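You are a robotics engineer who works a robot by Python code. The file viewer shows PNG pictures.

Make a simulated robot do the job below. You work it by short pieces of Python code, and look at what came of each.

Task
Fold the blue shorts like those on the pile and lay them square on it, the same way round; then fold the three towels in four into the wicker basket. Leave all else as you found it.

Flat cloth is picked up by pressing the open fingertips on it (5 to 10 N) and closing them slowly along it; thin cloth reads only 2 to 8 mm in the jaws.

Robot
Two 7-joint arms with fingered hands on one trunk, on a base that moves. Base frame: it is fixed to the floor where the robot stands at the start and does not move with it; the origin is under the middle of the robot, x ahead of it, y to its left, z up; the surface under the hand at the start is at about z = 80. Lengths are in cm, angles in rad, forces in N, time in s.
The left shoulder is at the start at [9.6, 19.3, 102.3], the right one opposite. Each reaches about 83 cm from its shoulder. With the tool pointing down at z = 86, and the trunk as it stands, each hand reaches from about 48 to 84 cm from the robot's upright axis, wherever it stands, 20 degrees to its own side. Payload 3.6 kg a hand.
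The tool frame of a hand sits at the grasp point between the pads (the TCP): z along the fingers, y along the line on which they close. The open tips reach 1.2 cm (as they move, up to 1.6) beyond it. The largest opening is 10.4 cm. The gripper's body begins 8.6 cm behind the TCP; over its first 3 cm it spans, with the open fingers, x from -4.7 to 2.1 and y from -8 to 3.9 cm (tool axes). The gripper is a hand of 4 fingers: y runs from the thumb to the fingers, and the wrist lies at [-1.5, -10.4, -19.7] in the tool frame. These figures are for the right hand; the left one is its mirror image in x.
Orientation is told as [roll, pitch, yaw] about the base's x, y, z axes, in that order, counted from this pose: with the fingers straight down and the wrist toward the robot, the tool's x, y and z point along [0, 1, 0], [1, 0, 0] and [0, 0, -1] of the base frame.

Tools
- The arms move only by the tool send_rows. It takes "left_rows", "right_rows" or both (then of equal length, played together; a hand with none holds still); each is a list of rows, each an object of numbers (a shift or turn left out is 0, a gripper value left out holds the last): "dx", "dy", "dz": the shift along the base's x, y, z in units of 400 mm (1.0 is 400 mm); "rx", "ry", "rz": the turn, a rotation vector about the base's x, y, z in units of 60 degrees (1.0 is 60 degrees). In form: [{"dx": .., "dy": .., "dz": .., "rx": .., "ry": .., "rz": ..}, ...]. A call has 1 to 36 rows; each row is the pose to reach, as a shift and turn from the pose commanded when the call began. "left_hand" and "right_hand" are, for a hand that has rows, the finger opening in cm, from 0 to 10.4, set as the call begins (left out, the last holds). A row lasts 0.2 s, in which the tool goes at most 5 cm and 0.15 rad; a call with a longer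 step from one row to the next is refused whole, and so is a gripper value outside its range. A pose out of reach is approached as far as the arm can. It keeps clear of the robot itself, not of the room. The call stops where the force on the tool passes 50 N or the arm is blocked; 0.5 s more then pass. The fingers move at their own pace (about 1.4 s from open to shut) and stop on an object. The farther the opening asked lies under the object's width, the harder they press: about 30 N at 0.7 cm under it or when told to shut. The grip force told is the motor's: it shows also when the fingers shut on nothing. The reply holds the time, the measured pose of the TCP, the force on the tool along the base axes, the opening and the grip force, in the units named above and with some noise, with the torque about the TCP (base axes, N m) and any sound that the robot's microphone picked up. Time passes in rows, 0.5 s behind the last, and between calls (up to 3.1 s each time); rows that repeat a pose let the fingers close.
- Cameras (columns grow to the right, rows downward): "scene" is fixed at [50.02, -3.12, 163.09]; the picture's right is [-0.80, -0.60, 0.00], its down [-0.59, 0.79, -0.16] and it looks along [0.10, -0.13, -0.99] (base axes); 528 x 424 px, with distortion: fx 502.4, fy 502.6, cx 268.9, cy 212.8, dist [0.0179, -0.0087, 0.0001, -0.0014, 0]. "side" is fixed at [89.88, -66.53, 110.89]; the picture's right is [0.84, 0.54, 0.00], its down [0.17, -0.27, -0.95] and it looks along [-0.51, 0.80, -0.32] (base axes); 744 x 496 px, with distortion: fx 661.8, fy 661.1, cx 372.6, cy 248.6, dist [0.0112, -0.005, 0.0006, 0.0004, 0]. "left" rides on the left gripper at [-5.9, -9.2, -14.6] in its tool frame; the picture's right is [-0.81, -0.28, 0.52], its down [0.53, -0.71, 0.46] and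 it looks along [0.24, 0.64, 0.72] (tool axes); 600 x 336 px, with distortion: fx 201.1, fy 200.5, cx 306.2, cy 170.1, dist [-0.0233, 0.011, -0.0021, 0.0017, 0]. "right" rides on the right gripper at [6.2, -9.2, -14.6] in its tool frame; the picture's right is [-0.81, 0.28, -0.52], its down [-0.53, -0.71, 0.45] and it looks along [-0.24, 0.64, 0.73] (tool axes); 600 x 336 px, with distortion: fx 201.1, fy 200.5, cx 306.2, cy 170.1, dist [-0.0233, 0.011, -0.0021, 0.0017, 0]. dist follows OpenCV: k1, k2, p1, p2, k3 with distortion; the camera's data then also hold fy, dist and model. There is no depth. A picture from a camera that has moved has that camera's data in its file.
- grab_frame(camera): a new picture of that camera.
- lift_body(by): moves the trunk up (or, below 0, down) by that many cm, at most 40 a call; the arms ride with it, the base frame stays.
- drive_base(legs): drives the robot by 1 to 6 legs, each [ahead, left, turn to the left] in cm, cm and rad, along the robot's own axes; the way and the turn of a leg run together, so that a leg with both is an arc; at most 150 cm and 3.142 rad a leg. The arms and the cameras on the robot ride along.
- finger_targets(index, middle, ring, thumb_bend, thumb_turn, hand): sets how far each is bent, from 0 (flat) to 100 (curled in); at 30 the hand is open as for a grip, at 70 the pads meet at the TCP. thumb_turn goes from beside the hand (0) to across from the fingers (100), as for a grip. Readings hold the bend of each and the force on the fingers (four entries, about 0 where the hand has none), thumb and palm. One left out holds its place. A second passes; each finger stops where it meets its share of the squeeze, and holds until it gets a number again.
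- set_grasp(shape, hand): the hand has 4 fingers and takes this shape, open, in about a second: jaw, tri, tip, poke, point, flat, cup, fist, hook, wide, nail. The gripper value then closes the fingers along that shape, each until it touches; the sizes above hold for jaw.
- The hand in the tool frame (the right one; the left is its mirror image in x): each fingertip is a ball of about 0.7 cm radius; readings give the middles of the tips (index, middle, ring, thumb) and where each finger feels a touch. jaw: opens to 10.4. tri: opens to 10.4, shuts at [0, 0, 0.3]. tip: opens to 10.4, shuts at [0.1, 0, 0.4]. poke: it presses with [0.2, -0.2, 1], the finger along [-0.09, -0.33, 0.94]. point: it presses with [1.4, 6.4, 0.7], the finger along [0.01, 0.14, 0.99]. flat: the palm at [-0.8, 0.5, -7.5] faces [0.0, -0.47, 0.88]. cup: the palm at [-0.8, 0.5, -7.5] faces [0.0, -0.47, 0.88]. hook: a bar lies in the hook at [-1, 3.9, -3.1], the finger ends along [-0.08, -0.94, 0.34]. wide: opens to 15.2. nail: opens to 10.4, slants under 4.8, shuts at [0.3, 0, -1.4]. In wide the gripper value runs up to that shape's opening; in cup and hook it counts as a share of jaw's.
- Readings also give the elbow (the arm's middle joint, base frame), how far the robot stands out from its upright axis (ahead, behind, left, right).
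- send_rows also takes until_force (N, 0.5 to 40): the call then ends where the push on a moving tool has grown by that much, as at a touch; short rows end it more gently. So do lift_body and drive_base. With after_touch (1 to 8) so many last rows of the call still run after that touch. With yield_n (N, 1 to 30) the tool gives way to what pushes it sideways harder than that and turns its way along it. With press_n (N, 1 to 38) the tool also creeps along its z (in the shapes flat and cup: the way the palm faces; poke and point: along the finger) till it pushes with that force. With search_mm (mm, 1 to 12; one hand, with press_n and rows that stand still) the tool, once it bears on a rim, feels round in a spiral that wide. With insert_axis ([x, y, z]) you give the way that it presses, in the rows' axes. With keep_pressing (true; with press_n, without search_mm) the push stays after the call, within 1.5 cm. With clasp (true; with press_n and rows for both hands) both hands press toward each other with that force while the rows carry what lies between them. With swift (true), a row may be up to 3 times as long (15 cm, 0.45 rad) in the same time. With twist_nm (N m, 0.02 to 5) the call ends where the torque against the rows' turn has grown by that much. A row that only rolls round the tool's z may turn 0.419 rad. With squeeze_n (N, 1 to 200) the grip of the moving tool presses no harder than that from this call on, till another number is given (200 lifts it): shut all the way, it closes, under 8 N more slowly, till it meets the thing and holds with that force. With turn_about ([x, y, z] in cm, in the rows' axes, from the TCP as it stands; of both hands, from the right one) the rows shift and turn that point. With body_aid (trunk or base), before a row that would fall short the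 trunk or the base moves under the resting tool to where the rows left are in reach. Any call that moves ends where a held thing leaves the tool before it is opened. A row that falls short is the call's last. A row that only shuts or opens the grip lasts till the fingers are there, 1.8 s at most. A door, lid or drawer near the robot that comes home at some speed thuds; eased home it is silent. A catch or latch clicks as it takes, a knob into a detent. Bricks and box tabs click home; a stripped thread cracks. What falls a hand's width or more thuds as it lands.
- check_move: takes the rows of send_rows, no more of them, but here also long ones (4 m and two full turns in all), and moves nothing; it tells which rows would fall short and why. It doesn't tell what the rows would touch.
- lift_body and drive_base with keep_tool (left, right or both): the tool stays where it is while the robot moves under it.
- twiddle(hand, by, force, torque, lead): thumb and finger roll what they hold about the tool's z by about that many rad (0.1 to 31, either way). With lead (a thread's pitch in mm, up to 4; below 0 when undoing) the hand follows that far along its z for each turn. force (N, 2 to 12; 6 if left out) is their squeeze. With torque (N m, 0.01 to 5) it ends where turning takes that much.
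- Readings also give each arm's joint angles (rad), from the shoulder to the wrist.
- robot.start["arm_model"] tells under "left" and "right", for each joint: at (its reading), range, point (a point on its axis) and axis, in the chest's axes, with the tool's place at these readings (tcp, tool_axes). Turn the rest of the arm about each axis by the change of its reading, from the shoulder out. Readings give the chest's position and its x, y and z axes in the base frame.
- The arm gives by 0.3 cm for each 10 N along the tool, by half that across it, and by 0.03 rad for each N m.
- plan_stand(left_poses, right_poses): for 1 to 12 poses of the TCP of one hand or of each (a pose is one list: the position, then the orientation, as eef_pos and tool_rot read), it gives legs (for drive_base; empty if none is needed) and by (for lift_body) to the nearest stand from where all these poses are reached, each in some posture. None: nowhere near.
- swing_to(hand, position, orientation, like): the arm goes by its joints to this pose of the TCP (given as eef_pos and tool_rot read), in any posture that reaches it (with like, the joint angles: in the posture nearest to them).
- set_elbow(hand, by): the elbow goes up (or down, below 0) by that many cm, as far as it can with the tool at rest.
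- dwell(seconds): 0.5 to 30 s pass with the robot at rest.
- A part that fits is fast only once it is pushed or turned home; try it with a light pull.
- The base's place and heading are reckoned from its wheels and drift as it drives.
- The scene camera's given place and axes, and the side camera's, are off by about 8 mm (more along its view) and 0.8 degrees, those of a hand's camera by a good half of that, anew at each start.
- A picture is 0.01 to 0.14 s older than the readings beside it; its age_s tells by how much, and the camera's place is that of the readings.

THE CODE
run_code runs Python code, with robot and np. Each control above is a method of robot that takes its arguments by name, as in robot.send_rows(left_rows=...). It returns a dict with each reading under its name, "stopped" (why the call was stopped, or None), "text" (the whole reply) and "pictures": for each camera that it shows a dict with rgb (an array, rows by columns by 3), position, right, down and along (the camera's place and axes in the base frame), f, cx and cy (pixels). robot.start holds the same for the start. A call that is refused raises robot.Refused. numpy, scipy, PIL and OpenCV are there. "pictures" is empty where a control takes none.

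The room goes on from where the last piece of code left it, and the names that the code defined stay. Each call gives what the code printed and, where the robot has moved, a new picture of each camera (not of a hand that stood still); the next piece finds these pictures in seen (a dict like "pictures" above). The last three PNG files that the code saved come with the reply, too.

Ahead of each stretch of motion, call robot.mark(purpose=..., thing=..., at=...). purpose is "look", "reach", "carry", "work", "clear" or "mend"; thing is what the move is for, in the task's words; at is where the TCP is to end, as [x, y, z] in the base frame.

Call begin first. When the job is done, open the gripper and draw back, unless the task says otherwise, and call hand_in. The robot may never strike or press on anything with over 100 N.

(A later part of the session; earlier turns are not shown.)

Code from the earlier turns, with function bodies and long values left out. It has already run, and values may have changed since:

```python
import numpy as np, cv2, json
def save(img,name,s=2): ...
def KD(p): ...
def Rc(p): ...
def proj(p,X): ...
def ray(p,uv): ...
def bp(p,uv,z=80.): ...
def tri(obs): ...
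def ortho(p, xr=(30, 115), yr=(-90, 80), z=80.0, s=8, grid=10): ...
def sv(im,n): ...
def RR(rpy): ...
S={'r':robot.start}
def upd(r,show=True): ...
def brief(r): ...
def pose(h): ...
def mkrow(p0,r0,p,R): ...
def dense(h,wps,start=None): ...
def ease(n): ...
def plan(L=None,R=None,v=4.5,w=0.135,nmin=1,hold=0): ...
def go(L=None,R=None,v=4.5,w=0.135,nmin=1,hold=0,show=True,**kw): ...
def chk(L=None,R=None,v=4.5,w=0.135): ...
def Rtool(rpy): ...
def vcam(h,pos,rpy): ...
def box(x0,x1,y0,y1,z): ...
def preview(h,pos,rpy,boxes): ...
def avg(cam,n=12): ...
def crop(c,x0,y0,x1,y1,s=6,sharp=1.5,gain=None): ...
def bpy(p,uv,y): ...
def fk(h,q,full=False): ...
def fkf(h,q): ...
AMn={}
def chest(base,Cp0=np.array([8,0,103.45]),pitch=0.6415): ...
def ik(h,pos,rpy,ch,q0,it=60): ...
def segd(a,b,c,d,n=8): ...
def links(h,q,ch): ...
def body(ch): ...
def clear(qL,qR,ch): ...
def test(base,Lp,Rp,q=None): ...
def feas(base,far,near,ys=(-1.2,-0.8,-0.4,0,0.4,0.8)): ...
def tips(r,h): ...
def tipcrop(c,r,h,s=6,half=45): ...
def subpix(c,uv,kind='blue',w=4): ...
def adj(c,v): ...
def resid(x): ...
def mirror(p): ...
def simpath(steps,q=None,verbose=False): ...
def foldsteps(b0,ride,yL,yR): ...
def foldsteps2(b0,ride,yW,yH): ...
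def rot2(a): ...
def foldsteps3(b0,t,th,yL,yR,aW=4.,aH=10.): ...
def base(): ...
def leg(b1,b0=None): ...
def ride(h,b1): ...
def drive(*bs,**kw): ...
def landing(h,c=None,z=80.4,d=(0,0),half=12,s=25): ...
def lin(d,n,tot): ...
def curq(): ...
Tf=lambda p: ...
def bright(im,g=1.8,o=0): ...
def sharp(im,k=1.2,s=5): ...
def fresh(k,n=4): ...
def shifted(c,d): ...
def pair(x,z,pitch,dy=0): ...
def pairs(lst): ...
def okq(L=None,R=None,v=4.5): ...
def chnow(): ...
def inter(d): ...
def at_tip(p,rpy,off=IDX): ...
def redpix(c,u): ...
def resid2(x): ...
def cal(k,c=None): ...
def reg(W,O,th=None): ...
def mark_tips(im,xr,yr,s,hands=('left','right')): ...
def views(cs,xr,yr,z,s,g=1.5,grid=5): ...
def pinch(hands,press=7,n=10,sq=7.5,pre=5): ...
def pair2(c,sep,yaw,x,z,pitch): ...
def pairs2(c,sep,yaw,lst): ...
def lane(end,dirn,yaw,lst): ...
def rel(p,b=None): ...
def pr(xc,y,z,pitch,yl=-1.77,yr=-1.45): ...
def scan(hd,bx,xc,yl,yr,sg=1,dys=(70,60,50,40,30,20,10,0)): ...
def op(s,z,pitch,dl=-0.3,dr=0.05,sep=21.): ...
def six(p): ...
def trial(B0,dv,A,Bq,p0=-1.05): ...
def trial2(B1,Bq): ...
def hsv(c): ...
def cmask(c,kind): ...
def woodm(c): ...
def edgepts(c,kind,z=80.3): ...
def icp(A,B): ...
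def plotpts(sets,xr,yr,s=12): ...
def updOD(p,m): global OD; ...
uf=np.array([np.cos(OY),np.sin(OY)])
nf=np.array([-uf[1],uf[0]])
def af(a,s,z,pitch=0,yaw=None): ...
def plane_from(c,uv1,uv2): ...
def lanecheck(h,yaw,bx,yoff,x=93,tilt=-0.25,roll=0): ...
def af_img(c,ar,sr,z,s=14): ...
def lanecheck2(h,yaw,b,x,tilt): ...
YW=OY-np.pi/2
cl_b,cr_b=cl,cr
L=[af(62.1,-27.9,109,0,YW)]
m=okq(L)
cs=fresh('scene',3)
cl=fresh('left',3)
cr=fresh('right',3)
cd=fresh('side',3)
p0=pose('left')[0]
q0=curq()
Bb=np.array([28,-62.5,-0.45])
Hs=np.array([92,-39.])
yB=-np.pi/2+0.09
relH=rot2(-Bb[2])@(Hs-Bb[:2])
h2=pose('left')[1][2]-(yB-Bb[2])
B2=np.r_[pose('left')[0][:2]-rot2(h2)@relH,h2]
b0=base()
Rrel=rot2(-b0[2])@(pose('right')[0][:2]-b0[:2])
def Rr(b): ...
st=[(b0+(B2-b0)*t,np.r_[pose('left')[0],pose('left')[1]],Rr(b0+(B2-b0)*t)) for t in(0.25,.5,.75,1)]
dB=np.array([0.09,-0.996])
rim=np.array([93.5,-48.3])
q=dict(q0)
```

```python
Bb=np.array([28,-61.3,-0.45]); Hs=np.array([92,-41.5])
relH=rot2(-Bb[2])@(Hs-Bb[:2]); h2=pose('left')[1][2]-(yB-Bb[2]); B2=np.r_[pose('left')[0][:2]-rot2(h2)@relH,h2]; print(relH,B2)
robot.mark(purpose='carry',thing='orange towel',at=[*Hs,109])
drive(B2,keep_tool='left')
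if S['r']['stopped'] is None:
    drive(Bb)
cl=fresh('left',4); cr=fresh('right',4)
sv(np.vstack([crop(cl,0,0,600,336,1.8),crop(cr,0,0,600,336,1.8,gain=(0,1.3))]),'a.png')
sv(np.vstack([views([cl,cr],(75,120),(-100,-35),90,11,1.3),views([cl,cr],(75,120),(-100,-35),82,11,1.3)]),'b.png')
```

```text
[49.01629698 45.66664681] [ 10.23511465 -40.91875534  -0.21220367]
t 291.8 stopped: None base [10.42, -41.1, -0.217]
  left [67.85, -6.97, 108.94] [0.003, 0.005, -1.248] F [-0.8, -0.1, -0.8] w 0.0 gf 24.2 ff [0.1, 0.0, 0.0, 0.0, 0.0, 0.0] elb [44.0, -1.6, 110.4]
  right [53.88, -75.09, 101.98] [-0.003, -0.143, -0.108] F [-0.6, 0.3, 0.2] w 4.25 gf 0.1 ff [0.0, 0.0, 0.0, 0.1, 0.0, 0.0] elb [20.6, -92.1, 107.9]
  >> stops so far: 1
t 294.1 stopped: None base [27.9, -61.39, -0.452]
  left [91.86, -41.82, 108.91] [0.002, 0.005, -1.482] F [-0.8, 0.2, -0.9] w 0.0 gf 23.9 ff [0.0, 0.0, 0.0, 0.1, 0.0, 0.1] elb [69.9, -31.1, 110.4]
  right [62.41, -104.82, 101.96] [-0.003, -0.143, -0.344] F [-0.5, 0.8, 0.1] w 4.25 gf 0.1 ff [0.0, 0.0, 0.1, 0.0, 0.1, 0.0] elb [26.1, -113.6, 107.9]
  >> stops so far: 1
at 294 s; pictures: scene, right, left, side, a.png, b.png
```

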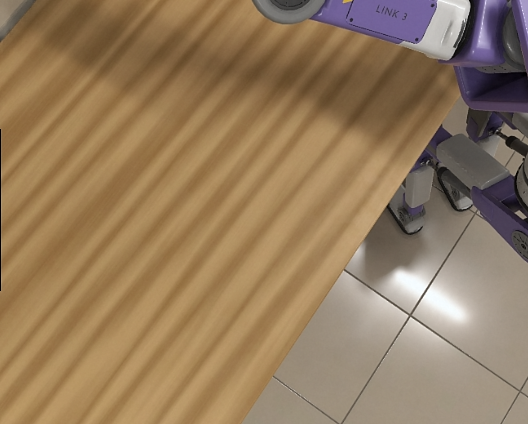

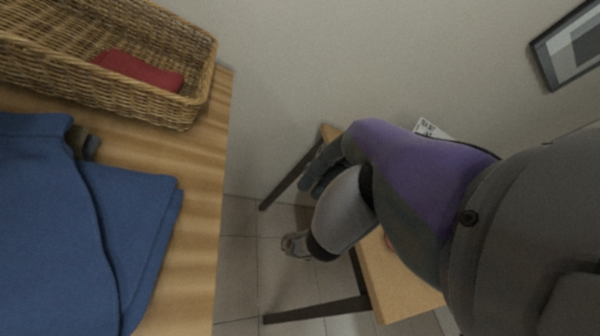

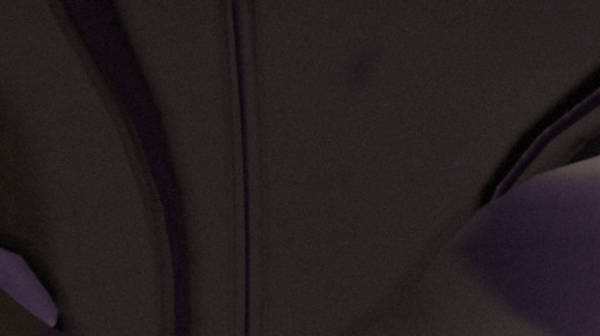

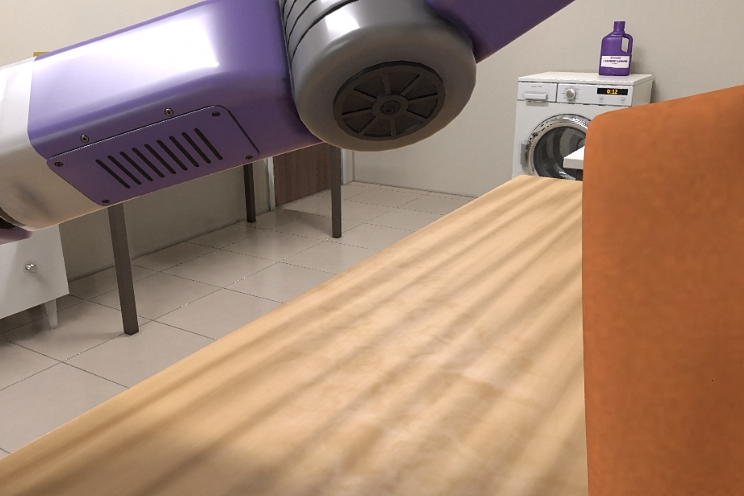

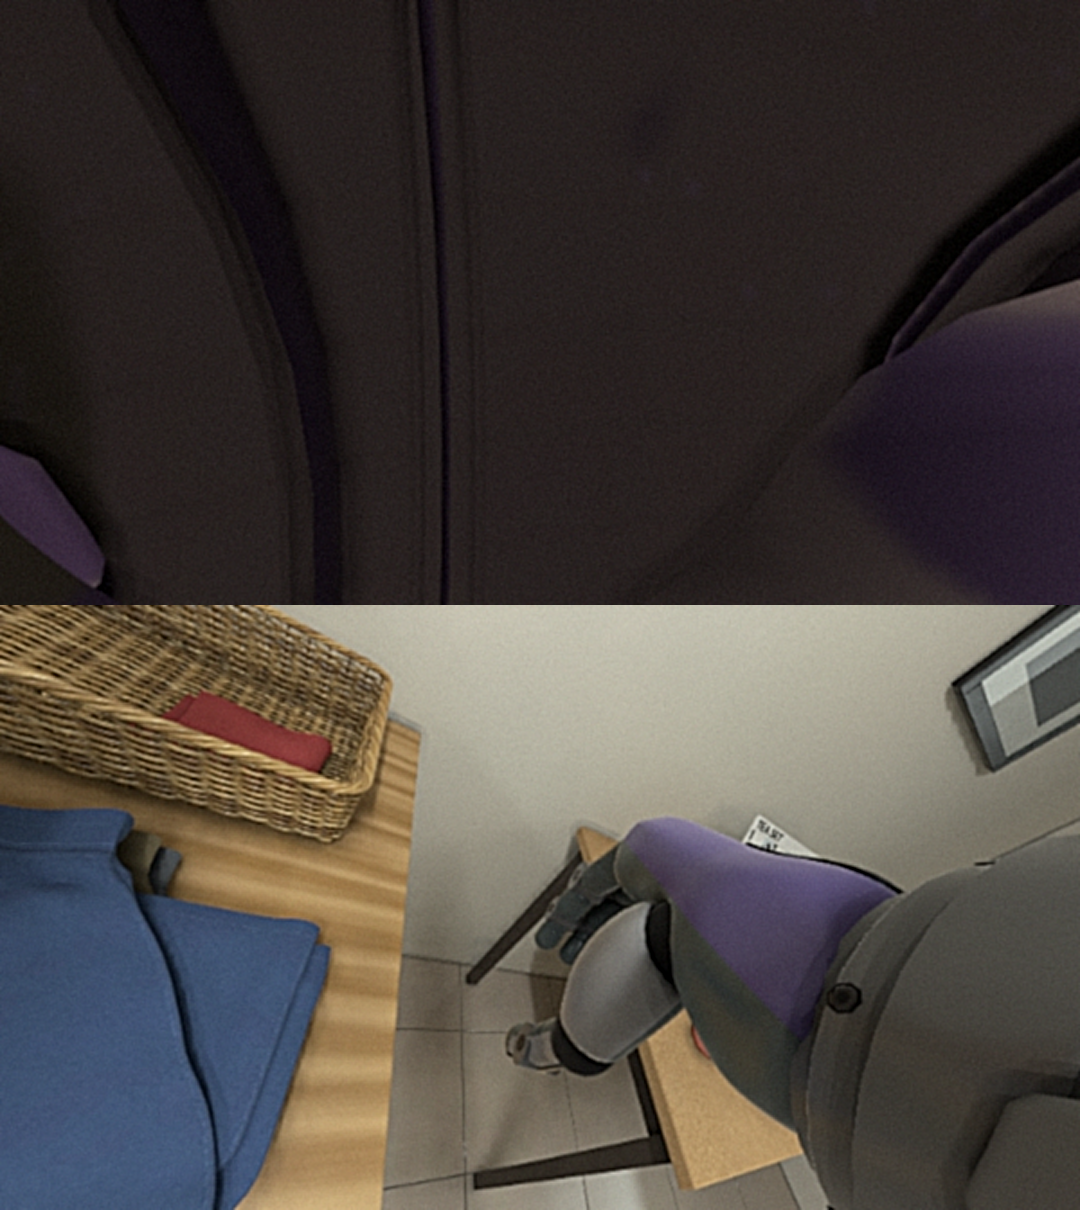

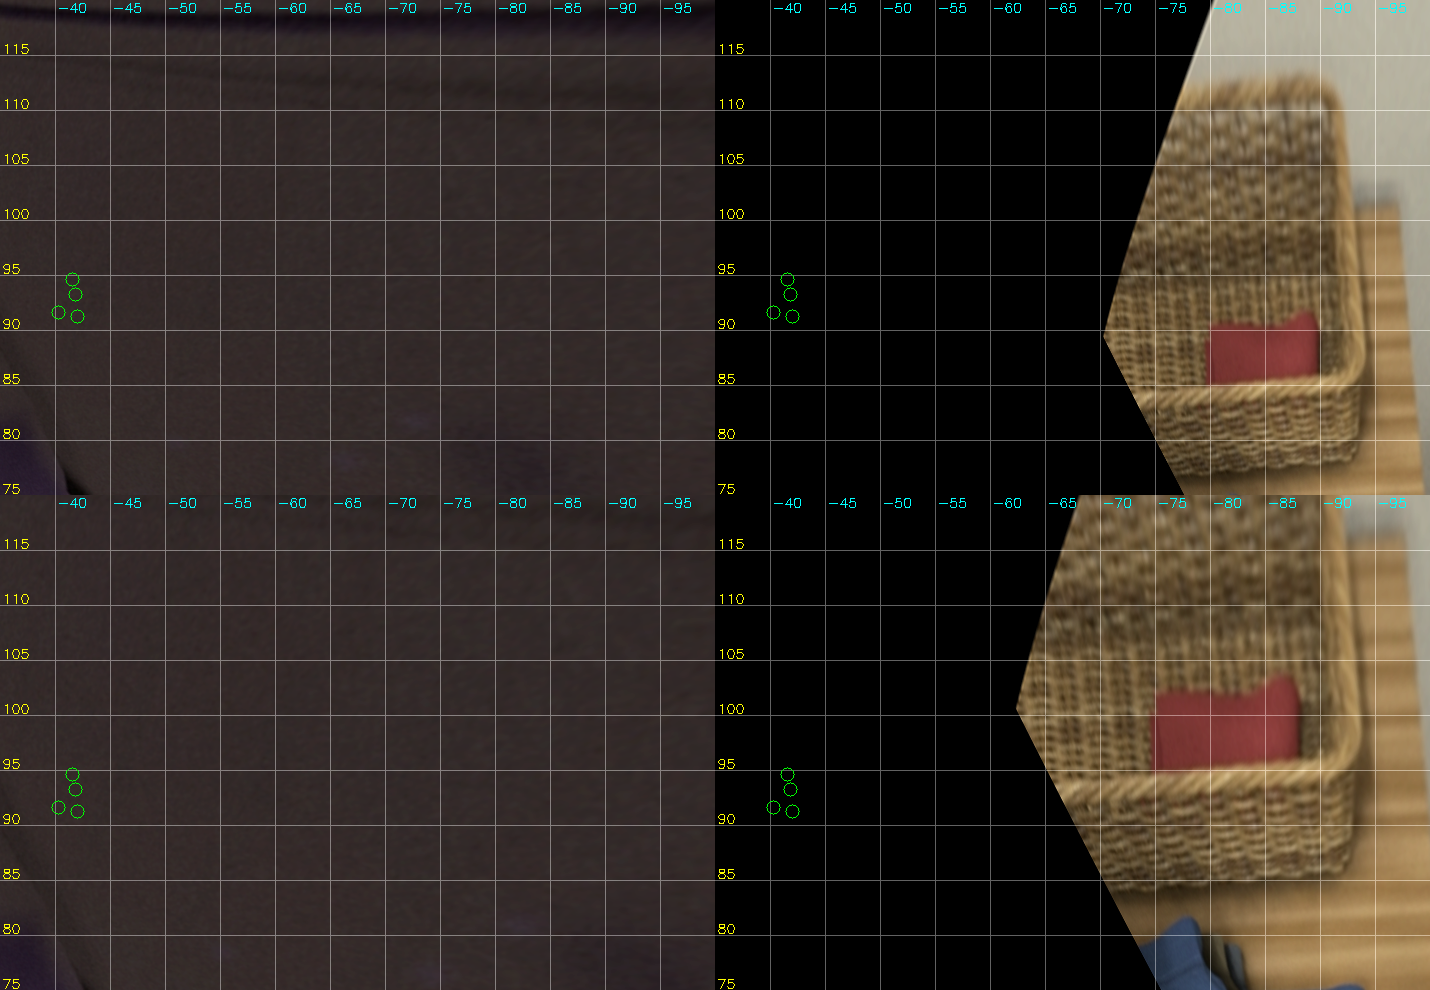

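```python
dB=np.array([0.075,-0.997]); rim=np.array([93.3,-51.2]); yB=-np.pi/2+0.075
def bl(s,z,p,dx=0): return ([*(rim+dB*s+np.array([dx,0])),z],[0,p,yB])
L=[bl(-3,106.5,0.05),bl(3,101,0.15),bl(9,94.5,0.25),bl(14,90.5,0.3),bl(22,88.7,0.3),bl(28,88,0.25),bl(31,86.2,0.2)]
m=okq(L,v=2.5); print(m)
robot.mark(purpose='carry',thing='orange towel',at=L[-1][0])
if m.startswith('every'):
    go(L,v=2.5)
    cl=fresh('left',4); cr=fresh('right',4)
    sv(np.vstack([crop(cl,0,0,600,336,1.8),crop(cr,0,0,600,336,1.8,gain=(0,1.3))]),'a.png')
    sv(views([cl,cr],(75,120),(-100,-35),82,11,1.3),'b.png')
```

```text
every row is in reach
t 302.6 stopped: None base [27.92, -61.42, -0.452]
  left [95.63, -82.11, 86.2] [0.003, 0.197, -1.494] F [-0.5, 0.7, 0.2] w 0.0 gf 23.8 ff [0.1, 0.1, 0.0, 0.0, 0.0, 0.1] elb [75.4, -56.4, 103.5]
  right [62.41, -104.83, 101.99] [-0.003, -0.143, -0.344] F [-0.9, 0.9, 0.4] w 4.25 gf 0.0 ff [0.0, 0.0, 0.0, 0.1, 0.0, 0.1] elb [26.1, -113.7, 107.9]
  >> left joints allow a turn about the tool's z of: [0.0, -2.094] | stops so far: 1
at 303 s; pictures: scene, left, side, a.png, b.png
```

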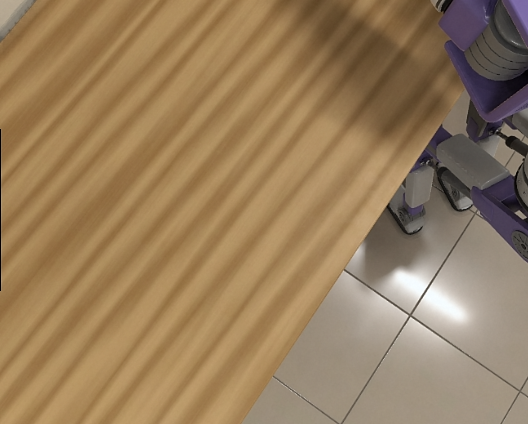

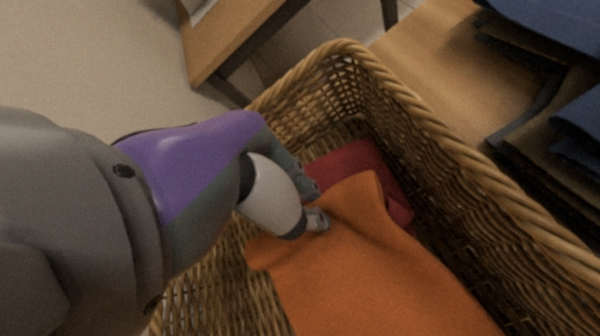

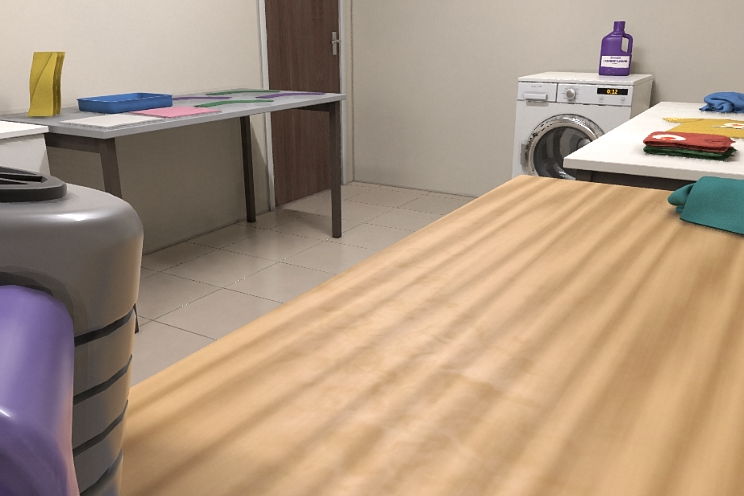

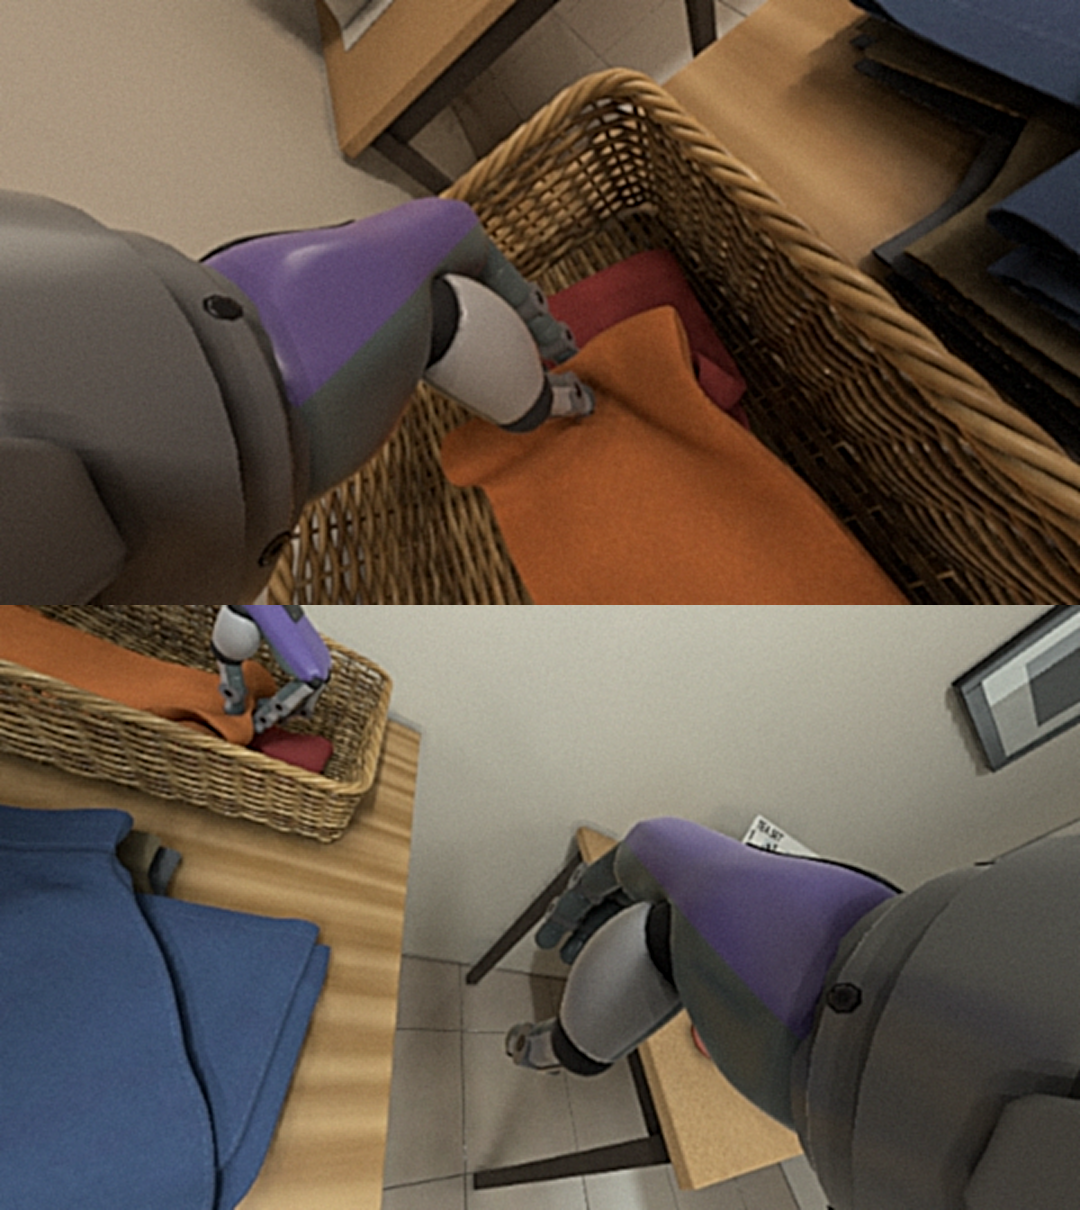

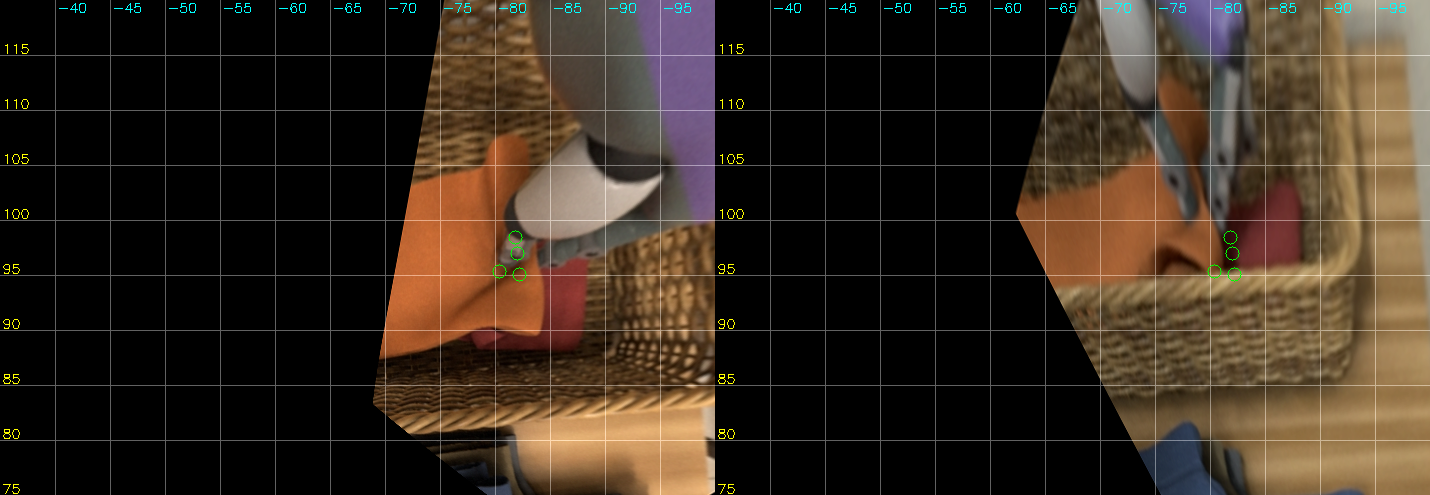

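```python
L1=[bl(31.3,85.9,0.12)]
L2=[bl(33,85.8,0.03),bl(33.6,87,0),bl(31,94,0)]
L3=[([92,-70,100],[0,0,-1.1]),([86,-58,102],[0,-0.05,-0.6])]
m=okq(L1+L2+L3); print(m)
if m.startswith('every'):
    robot.mark(purpose='clear',thing='orange towel',at=L3[-1][0])
    go(L1,nmin=3,left_hand=4.2)
    go(L2,v=2.0)
    go(L3,left_hand=4.2)
    cl=fresh('left',5); cr=fresh('right',4)
    sv(np.vstack([crop(cl,0,0,600,336,1.8),crop(cr,0,0,600,336,1.8,gain=(0,1.3))]),'a.png')
    sv(views([cl,cr],(75,120),(-100,-40),83,13,1.3),'b.png')
```

```text
every row is in reach
t 303.7 stopped: None base [27.92, -61.42, -0.452]
  left [95.61, -82.43, 85.92] [-0.007, 0.126, -1.496] F [-0.7, 0.0, 0.1] w 4.25 gf 0.1 ff [0.0, 0.0, 0.0, 0.0, 0.0, 0.1] elb [75.8, -54.8, 102.6]
  right [62.41, -104.84, 101.98] [-0.002, -0.143, -0.344] F [-1.0, 1.3, 0.5] w 4.25 gf 0.0 ff [0.1, 0.0, 0.0, 0.0, 0.0, 0.0] elb [26.1, -113.7, 107.9]
  >> left joints allow a turn about the tool's z of: [0.175, -2.269] | stops so far: 1
t 305.9 stopped: None base [27.92, -61.42, -0.452]
  left [95.65, -82.09, 94.01] [0.009, -0.002, -1.498] F [-0.7, -0.1, -0.1] w 4.25 gf 0.1 ff [0.1, 0.0, 0.1, 0.0, 0.1, 0.0] elb [76.0, -52.5, 105.6]
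  right [62.42, -104.84, 101.97] [-0.003, -0.143, -0.344] F [-0.6, 0.5, 0.7] w 4.25 gf 0.1 ff [0.0, 0.1, 0.1, 0.0, 0.1, 0.1] elb [26.1, -113.7, 108.0]
  >> left joints allow a turn about the tool's z of: [0.175, -2.269] | stops so far: 1
t 308.0 stopped: None base [27.92, -61.42, -0.452]
  left [85.99, -57.96, 101.96] [-0.009, -0.056, -0.592] F [-0.5, 0.1, -0.3] w 4.25 gf 0.1 ff [0.0, 0.0, 0.0, 0.1, 0.0, 0.1] elb [67.9, -27.2, 106.19]
  right [62.41, -104.83, 101.99] [-0.002, -0.143, -0.344] F [-0.4, 1.0, 0.6] w 4.25 gf 0.1 ff [0.1, 0.0, 0.1, 0.0, 0.0, 0.0] elb [26.1, -113.7, 108.0]
  >> left joints allow a turn about the tool's z of: [2.269, -1.396] | stops so far: 1
at 308 s; pictures: scene, left, side, a.png, b.png
```

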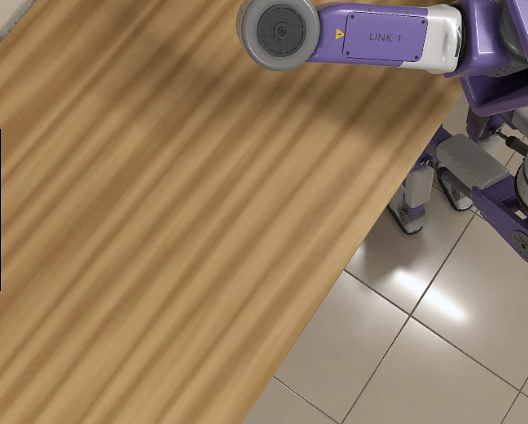

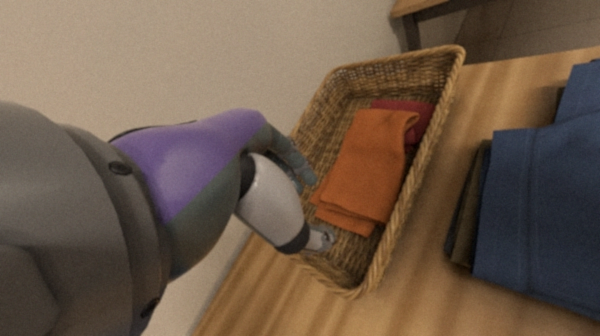

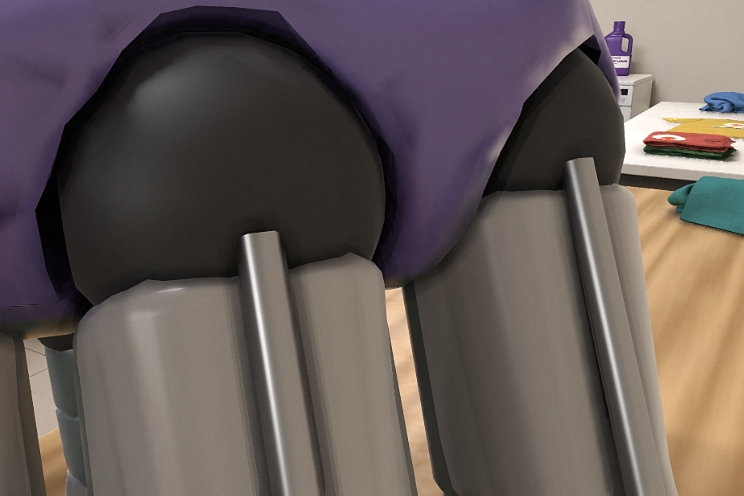

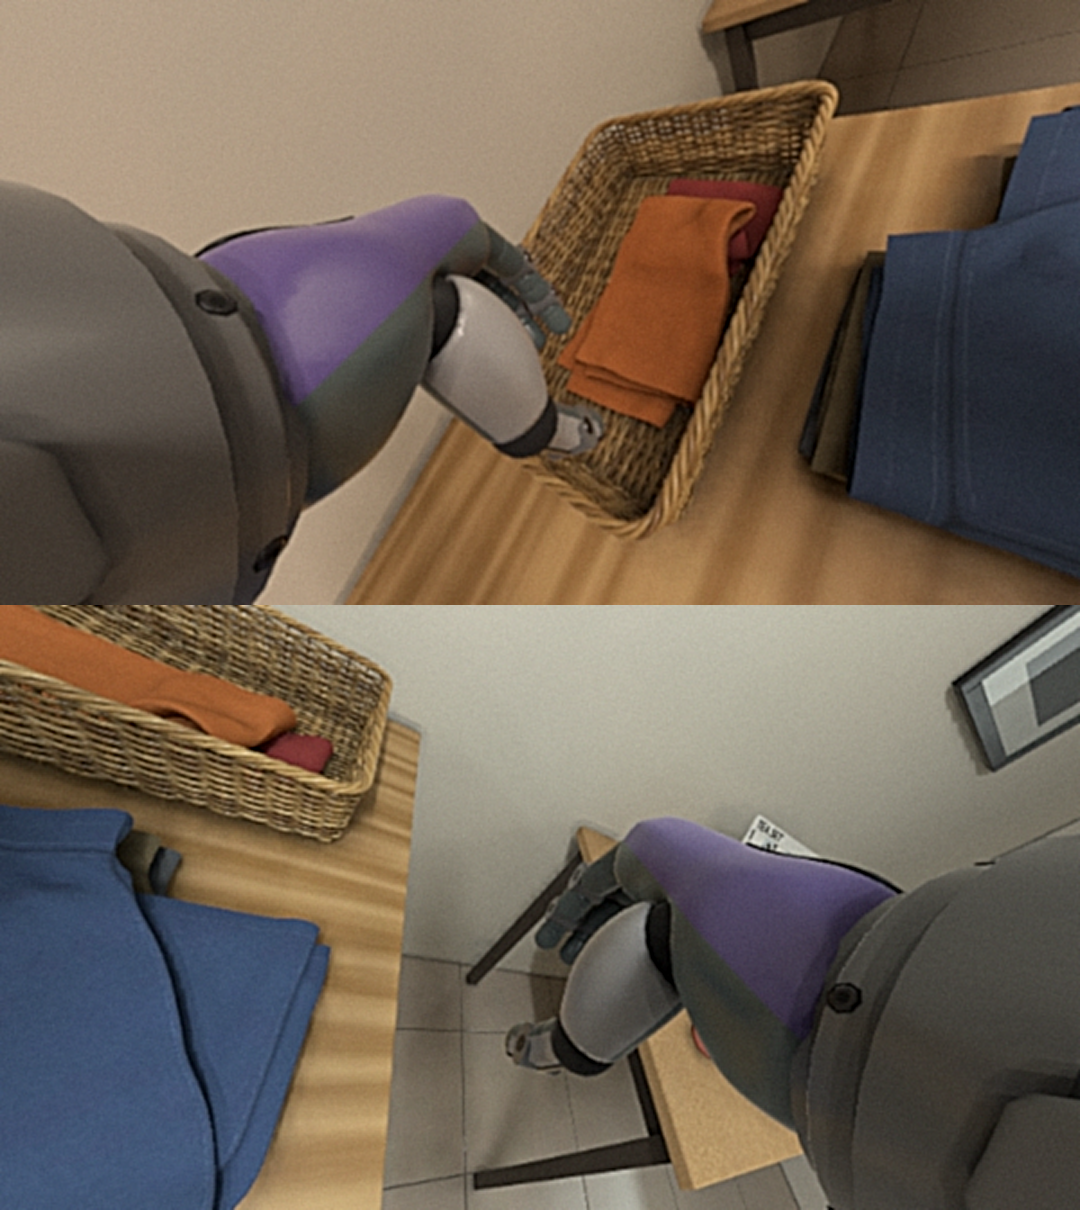

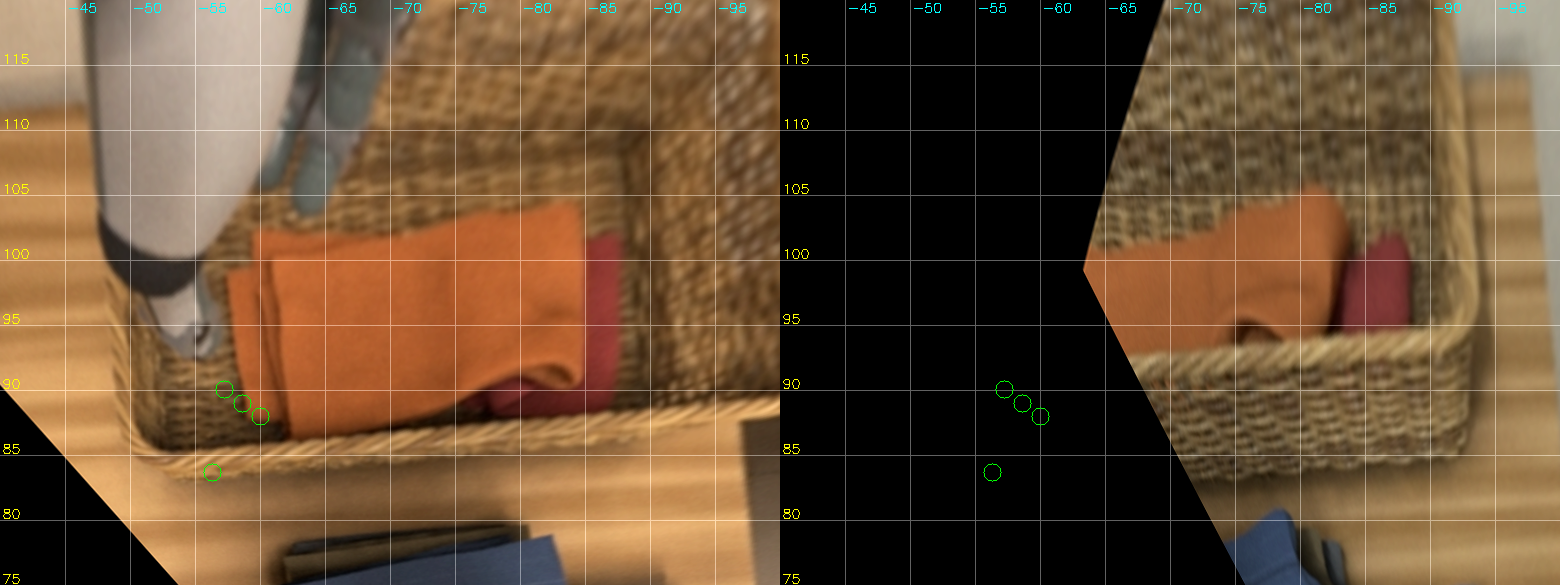

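```python
cl=fresh('left',12)
sv(crop(cl,295,85,455,250,7,gain=(0,1.4)),'a.png')
print(cl['position'])
for nm,uv,z in(('top far',(321,199),83.0),('top near',(386,223),83.2),('2nd far',(318,205),82.4),('3rd far',(310,199),81.8),('bot far',(315,216),81.2),('bot near',(367,237),81.5)):
    print(nm,bp(cl,[uv],z).round(1))
```

```text
[ 74.68744302 -57.15113177 115.91533731]
top far [[ 99.7 -61.   83. ]]
top near [[ 86.2 -62.4  83.2]]
2nd far [[100.  -59.6  82.4]]
3rd far [[103.2 -60.   81.8]]
bot far [[100.1 -57.4  81.2]]
bot near [[ 88.4 -59.1  81.5]]
at 308 s; pictures: a.png
```

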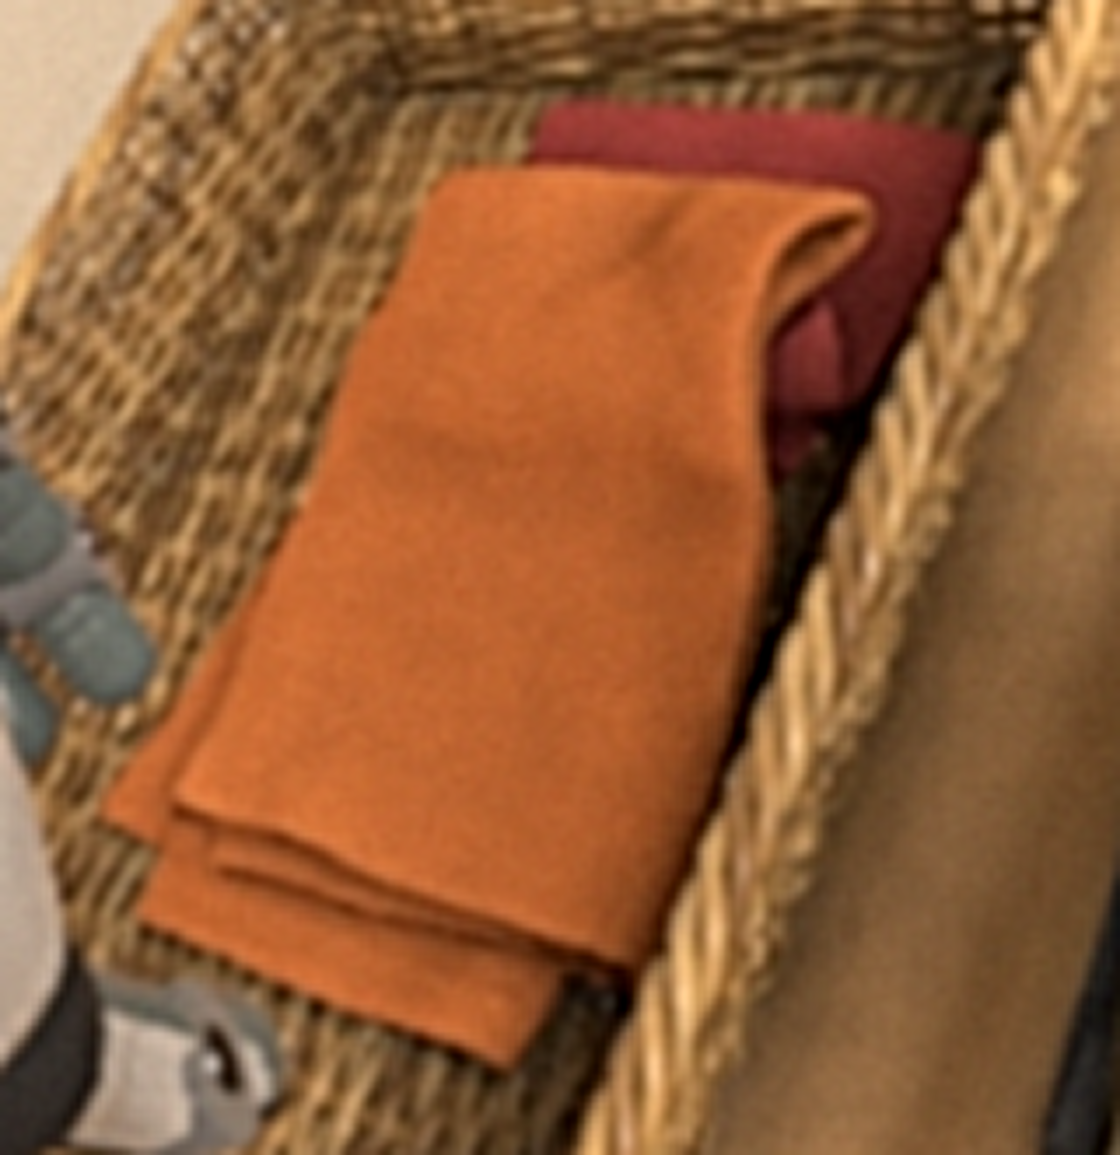

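```python
L1=[([90,-66,92],[0,0,-1.0]),([91,-70,86.5],[0,0,-1.15]),([91,-70,84.0],[0,0,-1.15])]
L2=[([92.6,-67,83.8],[0,0,-1.15])]
L3=[([92.7,-66.8,88],[0,0,-1.1]),([90,-63,96],[0,0,-0.85]),([86,-58,102],[0,-0.05,-0.6])]
m=okq(L1+L2+L3); print(m)
if m.startswith('every'):
    robot.mark(purpose='mend',thing='orange towel',at=L2[-1][0])
    go(L1,v=3.5)
    c1=fresh('left',4)
    if S['r']['left_contact_force'][2]<4:
        go(L2,v=1.0)
    c2=fresh('left',4)
    sv(np.vstack([crop(c1,0,0,600,336,1.8,gain=(0,1.3)),crop(c2,0,0,600,336,1.8,gain=(0,1.3))]),'a.png')
    sv(views([c1,c2],(80,110),(-90,-52),83,18,1.3),'b.png')
```

```text
every row is in reach
t 310.2 stopped: None base [27.92, -61.42, -0.452]
  left [91.07, -70.08, 84.03] [0.002, 0.002, -1.154] F [-0.8, -0.2, -0.1] w 4.25 gf 0.0 ff [0.0, 0.0, 0.0, 0.0, 0.0, 0.0] elb [73.5, -35.2, 100.8]
  right [62.42, -104.84, 101.99] [-0.003, -0.143, -0.344] F [-0.6, 0.9, 0.5] w 4.25 gf 0.1 ff [0.1, 0.1, 0.0, 0.0, 0.0, 0.1] elb [26.1, -113.7, 108.0]
  >> left joints allow a turn about the tool's z of: [1.571, -3.316] | stops so far: 1
t 311.7 stopped: None base [27.92, -61.42, -0.452]
  left [92.59, -67.04, 83.82] [0.002, 0.0, -1.155] F [-1.0, -0.1, 0.2] w 4.25 gf 0.1 ff [0.0, 0.0, 0.0, 0.0, 0.0, 0.1] elb [72.8, -33.6, 100.5]
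  right [62.41, -104.84, 101.98] [-0.003, -0.143, -0.344] F [-0.8, 0.9, 0.4] w 4.25 gf 0.0 ff [0.0, 0.1, 0.0, 0.0, 0.1, 0.0] elb [26.1, -113.7, 108.0]
  >> left joints allow a turn about the tool's z of: [1.571, -3.316] | stops so far: 1
at 312 s; pictures: scene, left, side, a.png, b.png
```

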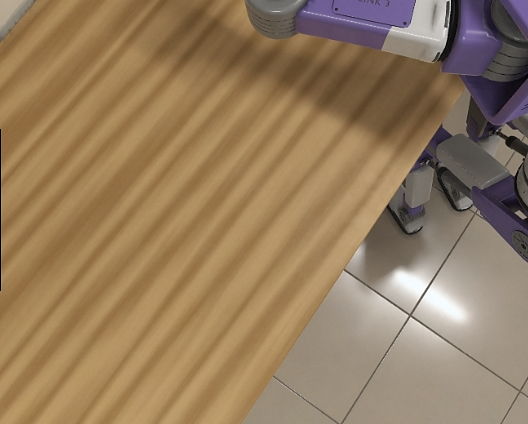

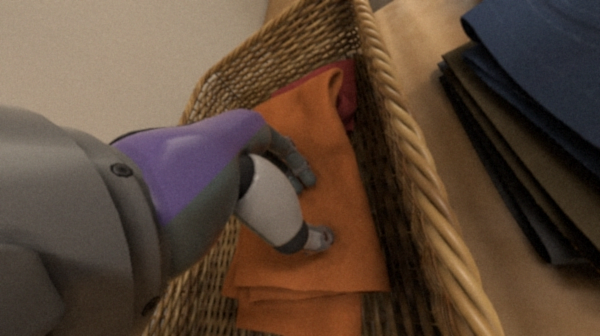

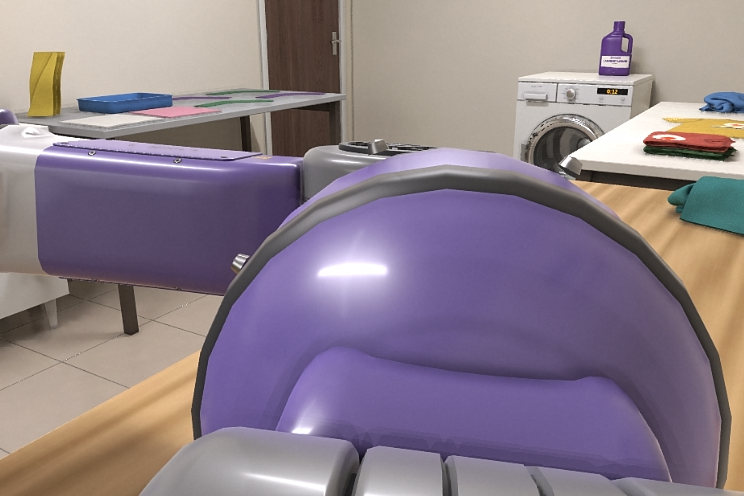

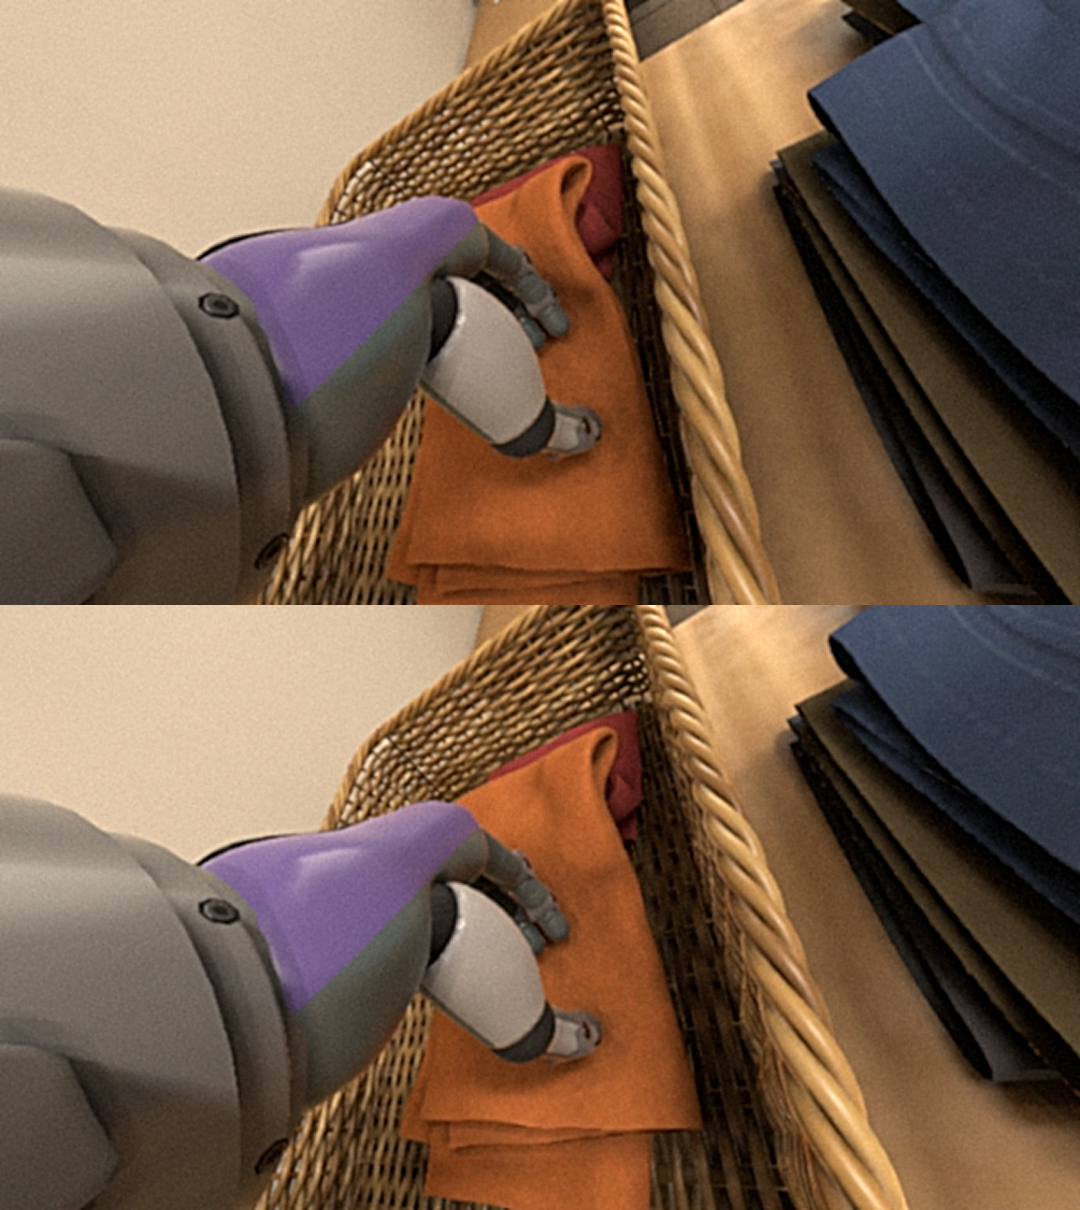

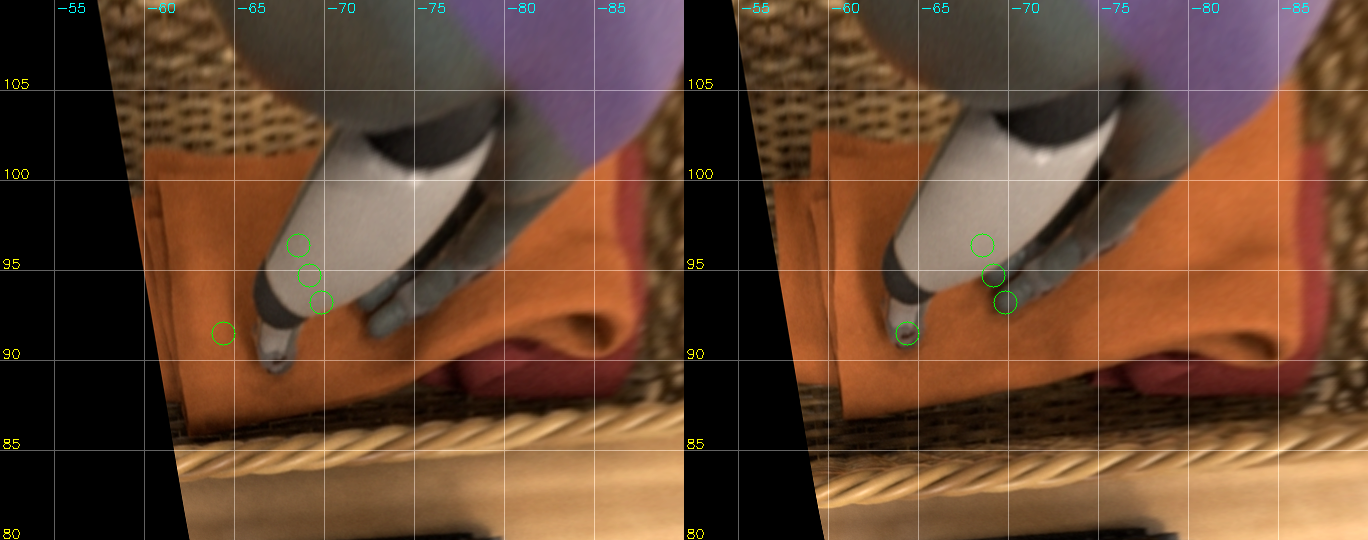

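```python
hd=base()[2]
L=[([92.6,-67,89],[0,0,-1.1]),([90,-67,97],[0,0,-0.8]),(rel([53,21,102]),[0,-0.15,hd-0.1])]
m=okq(L); print(m)
robot.mark(purpose='clear',thing='orange towel',at=L[-1][0])
go(L,left_hand=4.2)
cb=fresh('left',8); sv(crop(cb,200,0,600,336,3,gain=(0,1.3)),'c.png')
b=[12,52,0.07]
robot.mark(purpose='reach',thing='teal towel',at=ride('left',b))
lg=leg(b); print(lg)
drive(b)
cl=fresh('left',8); cr=fresh('right',8); cd=fresh('side',8)
sv(np.vstack([crop(cl,0,0,600,336,2,gain=(0,1.3)),crop(cr,0,0,600,336,2,gain=(0,1.3))]),'a.png')
sv(views([cl,cr],(55,110),(35,85),81,14,1.4),'b.png')
```

```text
every row is in reach
t 313.7 stopped: None base [27.92, -61.42, -0.452]
  left [84.74, -65.54, 102.0] [0.0, -0.15, -0.544] F [-0.7, -0.1, -0.5] w 4.25 gf 0.0 ff [0.0, 0.1, 0.0, 0.0, 0.0, 0.1] elb [70.8, -31.3, 107.8]
  right [62.41, -104.83, 101.98] [-0.003, -0.143, -0.344] F [-0.7, 0.7, 0.5] w 4.25 gf 0.2 ff [0.0, 0.1, 0.1, 0.0, 0.0, 0.0] elb [26.1, -113.7, 107.9]
  >> left joints allow a turn about the tool's z of: [2.967, -1.745] | stops so far: 1
[-37.5875359455506, 109.57500806587872, 0.522]
t 323.7 stopped: None base [12.91, 53.48, 0.089]
  left [63.54, 79.14, 101.97] [0.0, -0.147, -0.004] F [-0.5, -0.5, -0.2] w 4.25 gf 0.0 ff [0.1, 0.0, 0.0, 0.0, 0.1, 0.0] elb [33.9, 101.3, 107.8]
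  right [64.72, 34.01, 101.98] [-0.003, -0.143, 0.199] F [-0.7, 0.6, 0.4] w 4.25 gf 0.0 ff [0.0, 0.1, 0.1, 0.0, 0.0, 0.0] elb [38.2, 7.7, 107.9]
  >> stops so far: 1
at 324 s; pictures: scene, right, left, side, c.png, a.png, b.png
```

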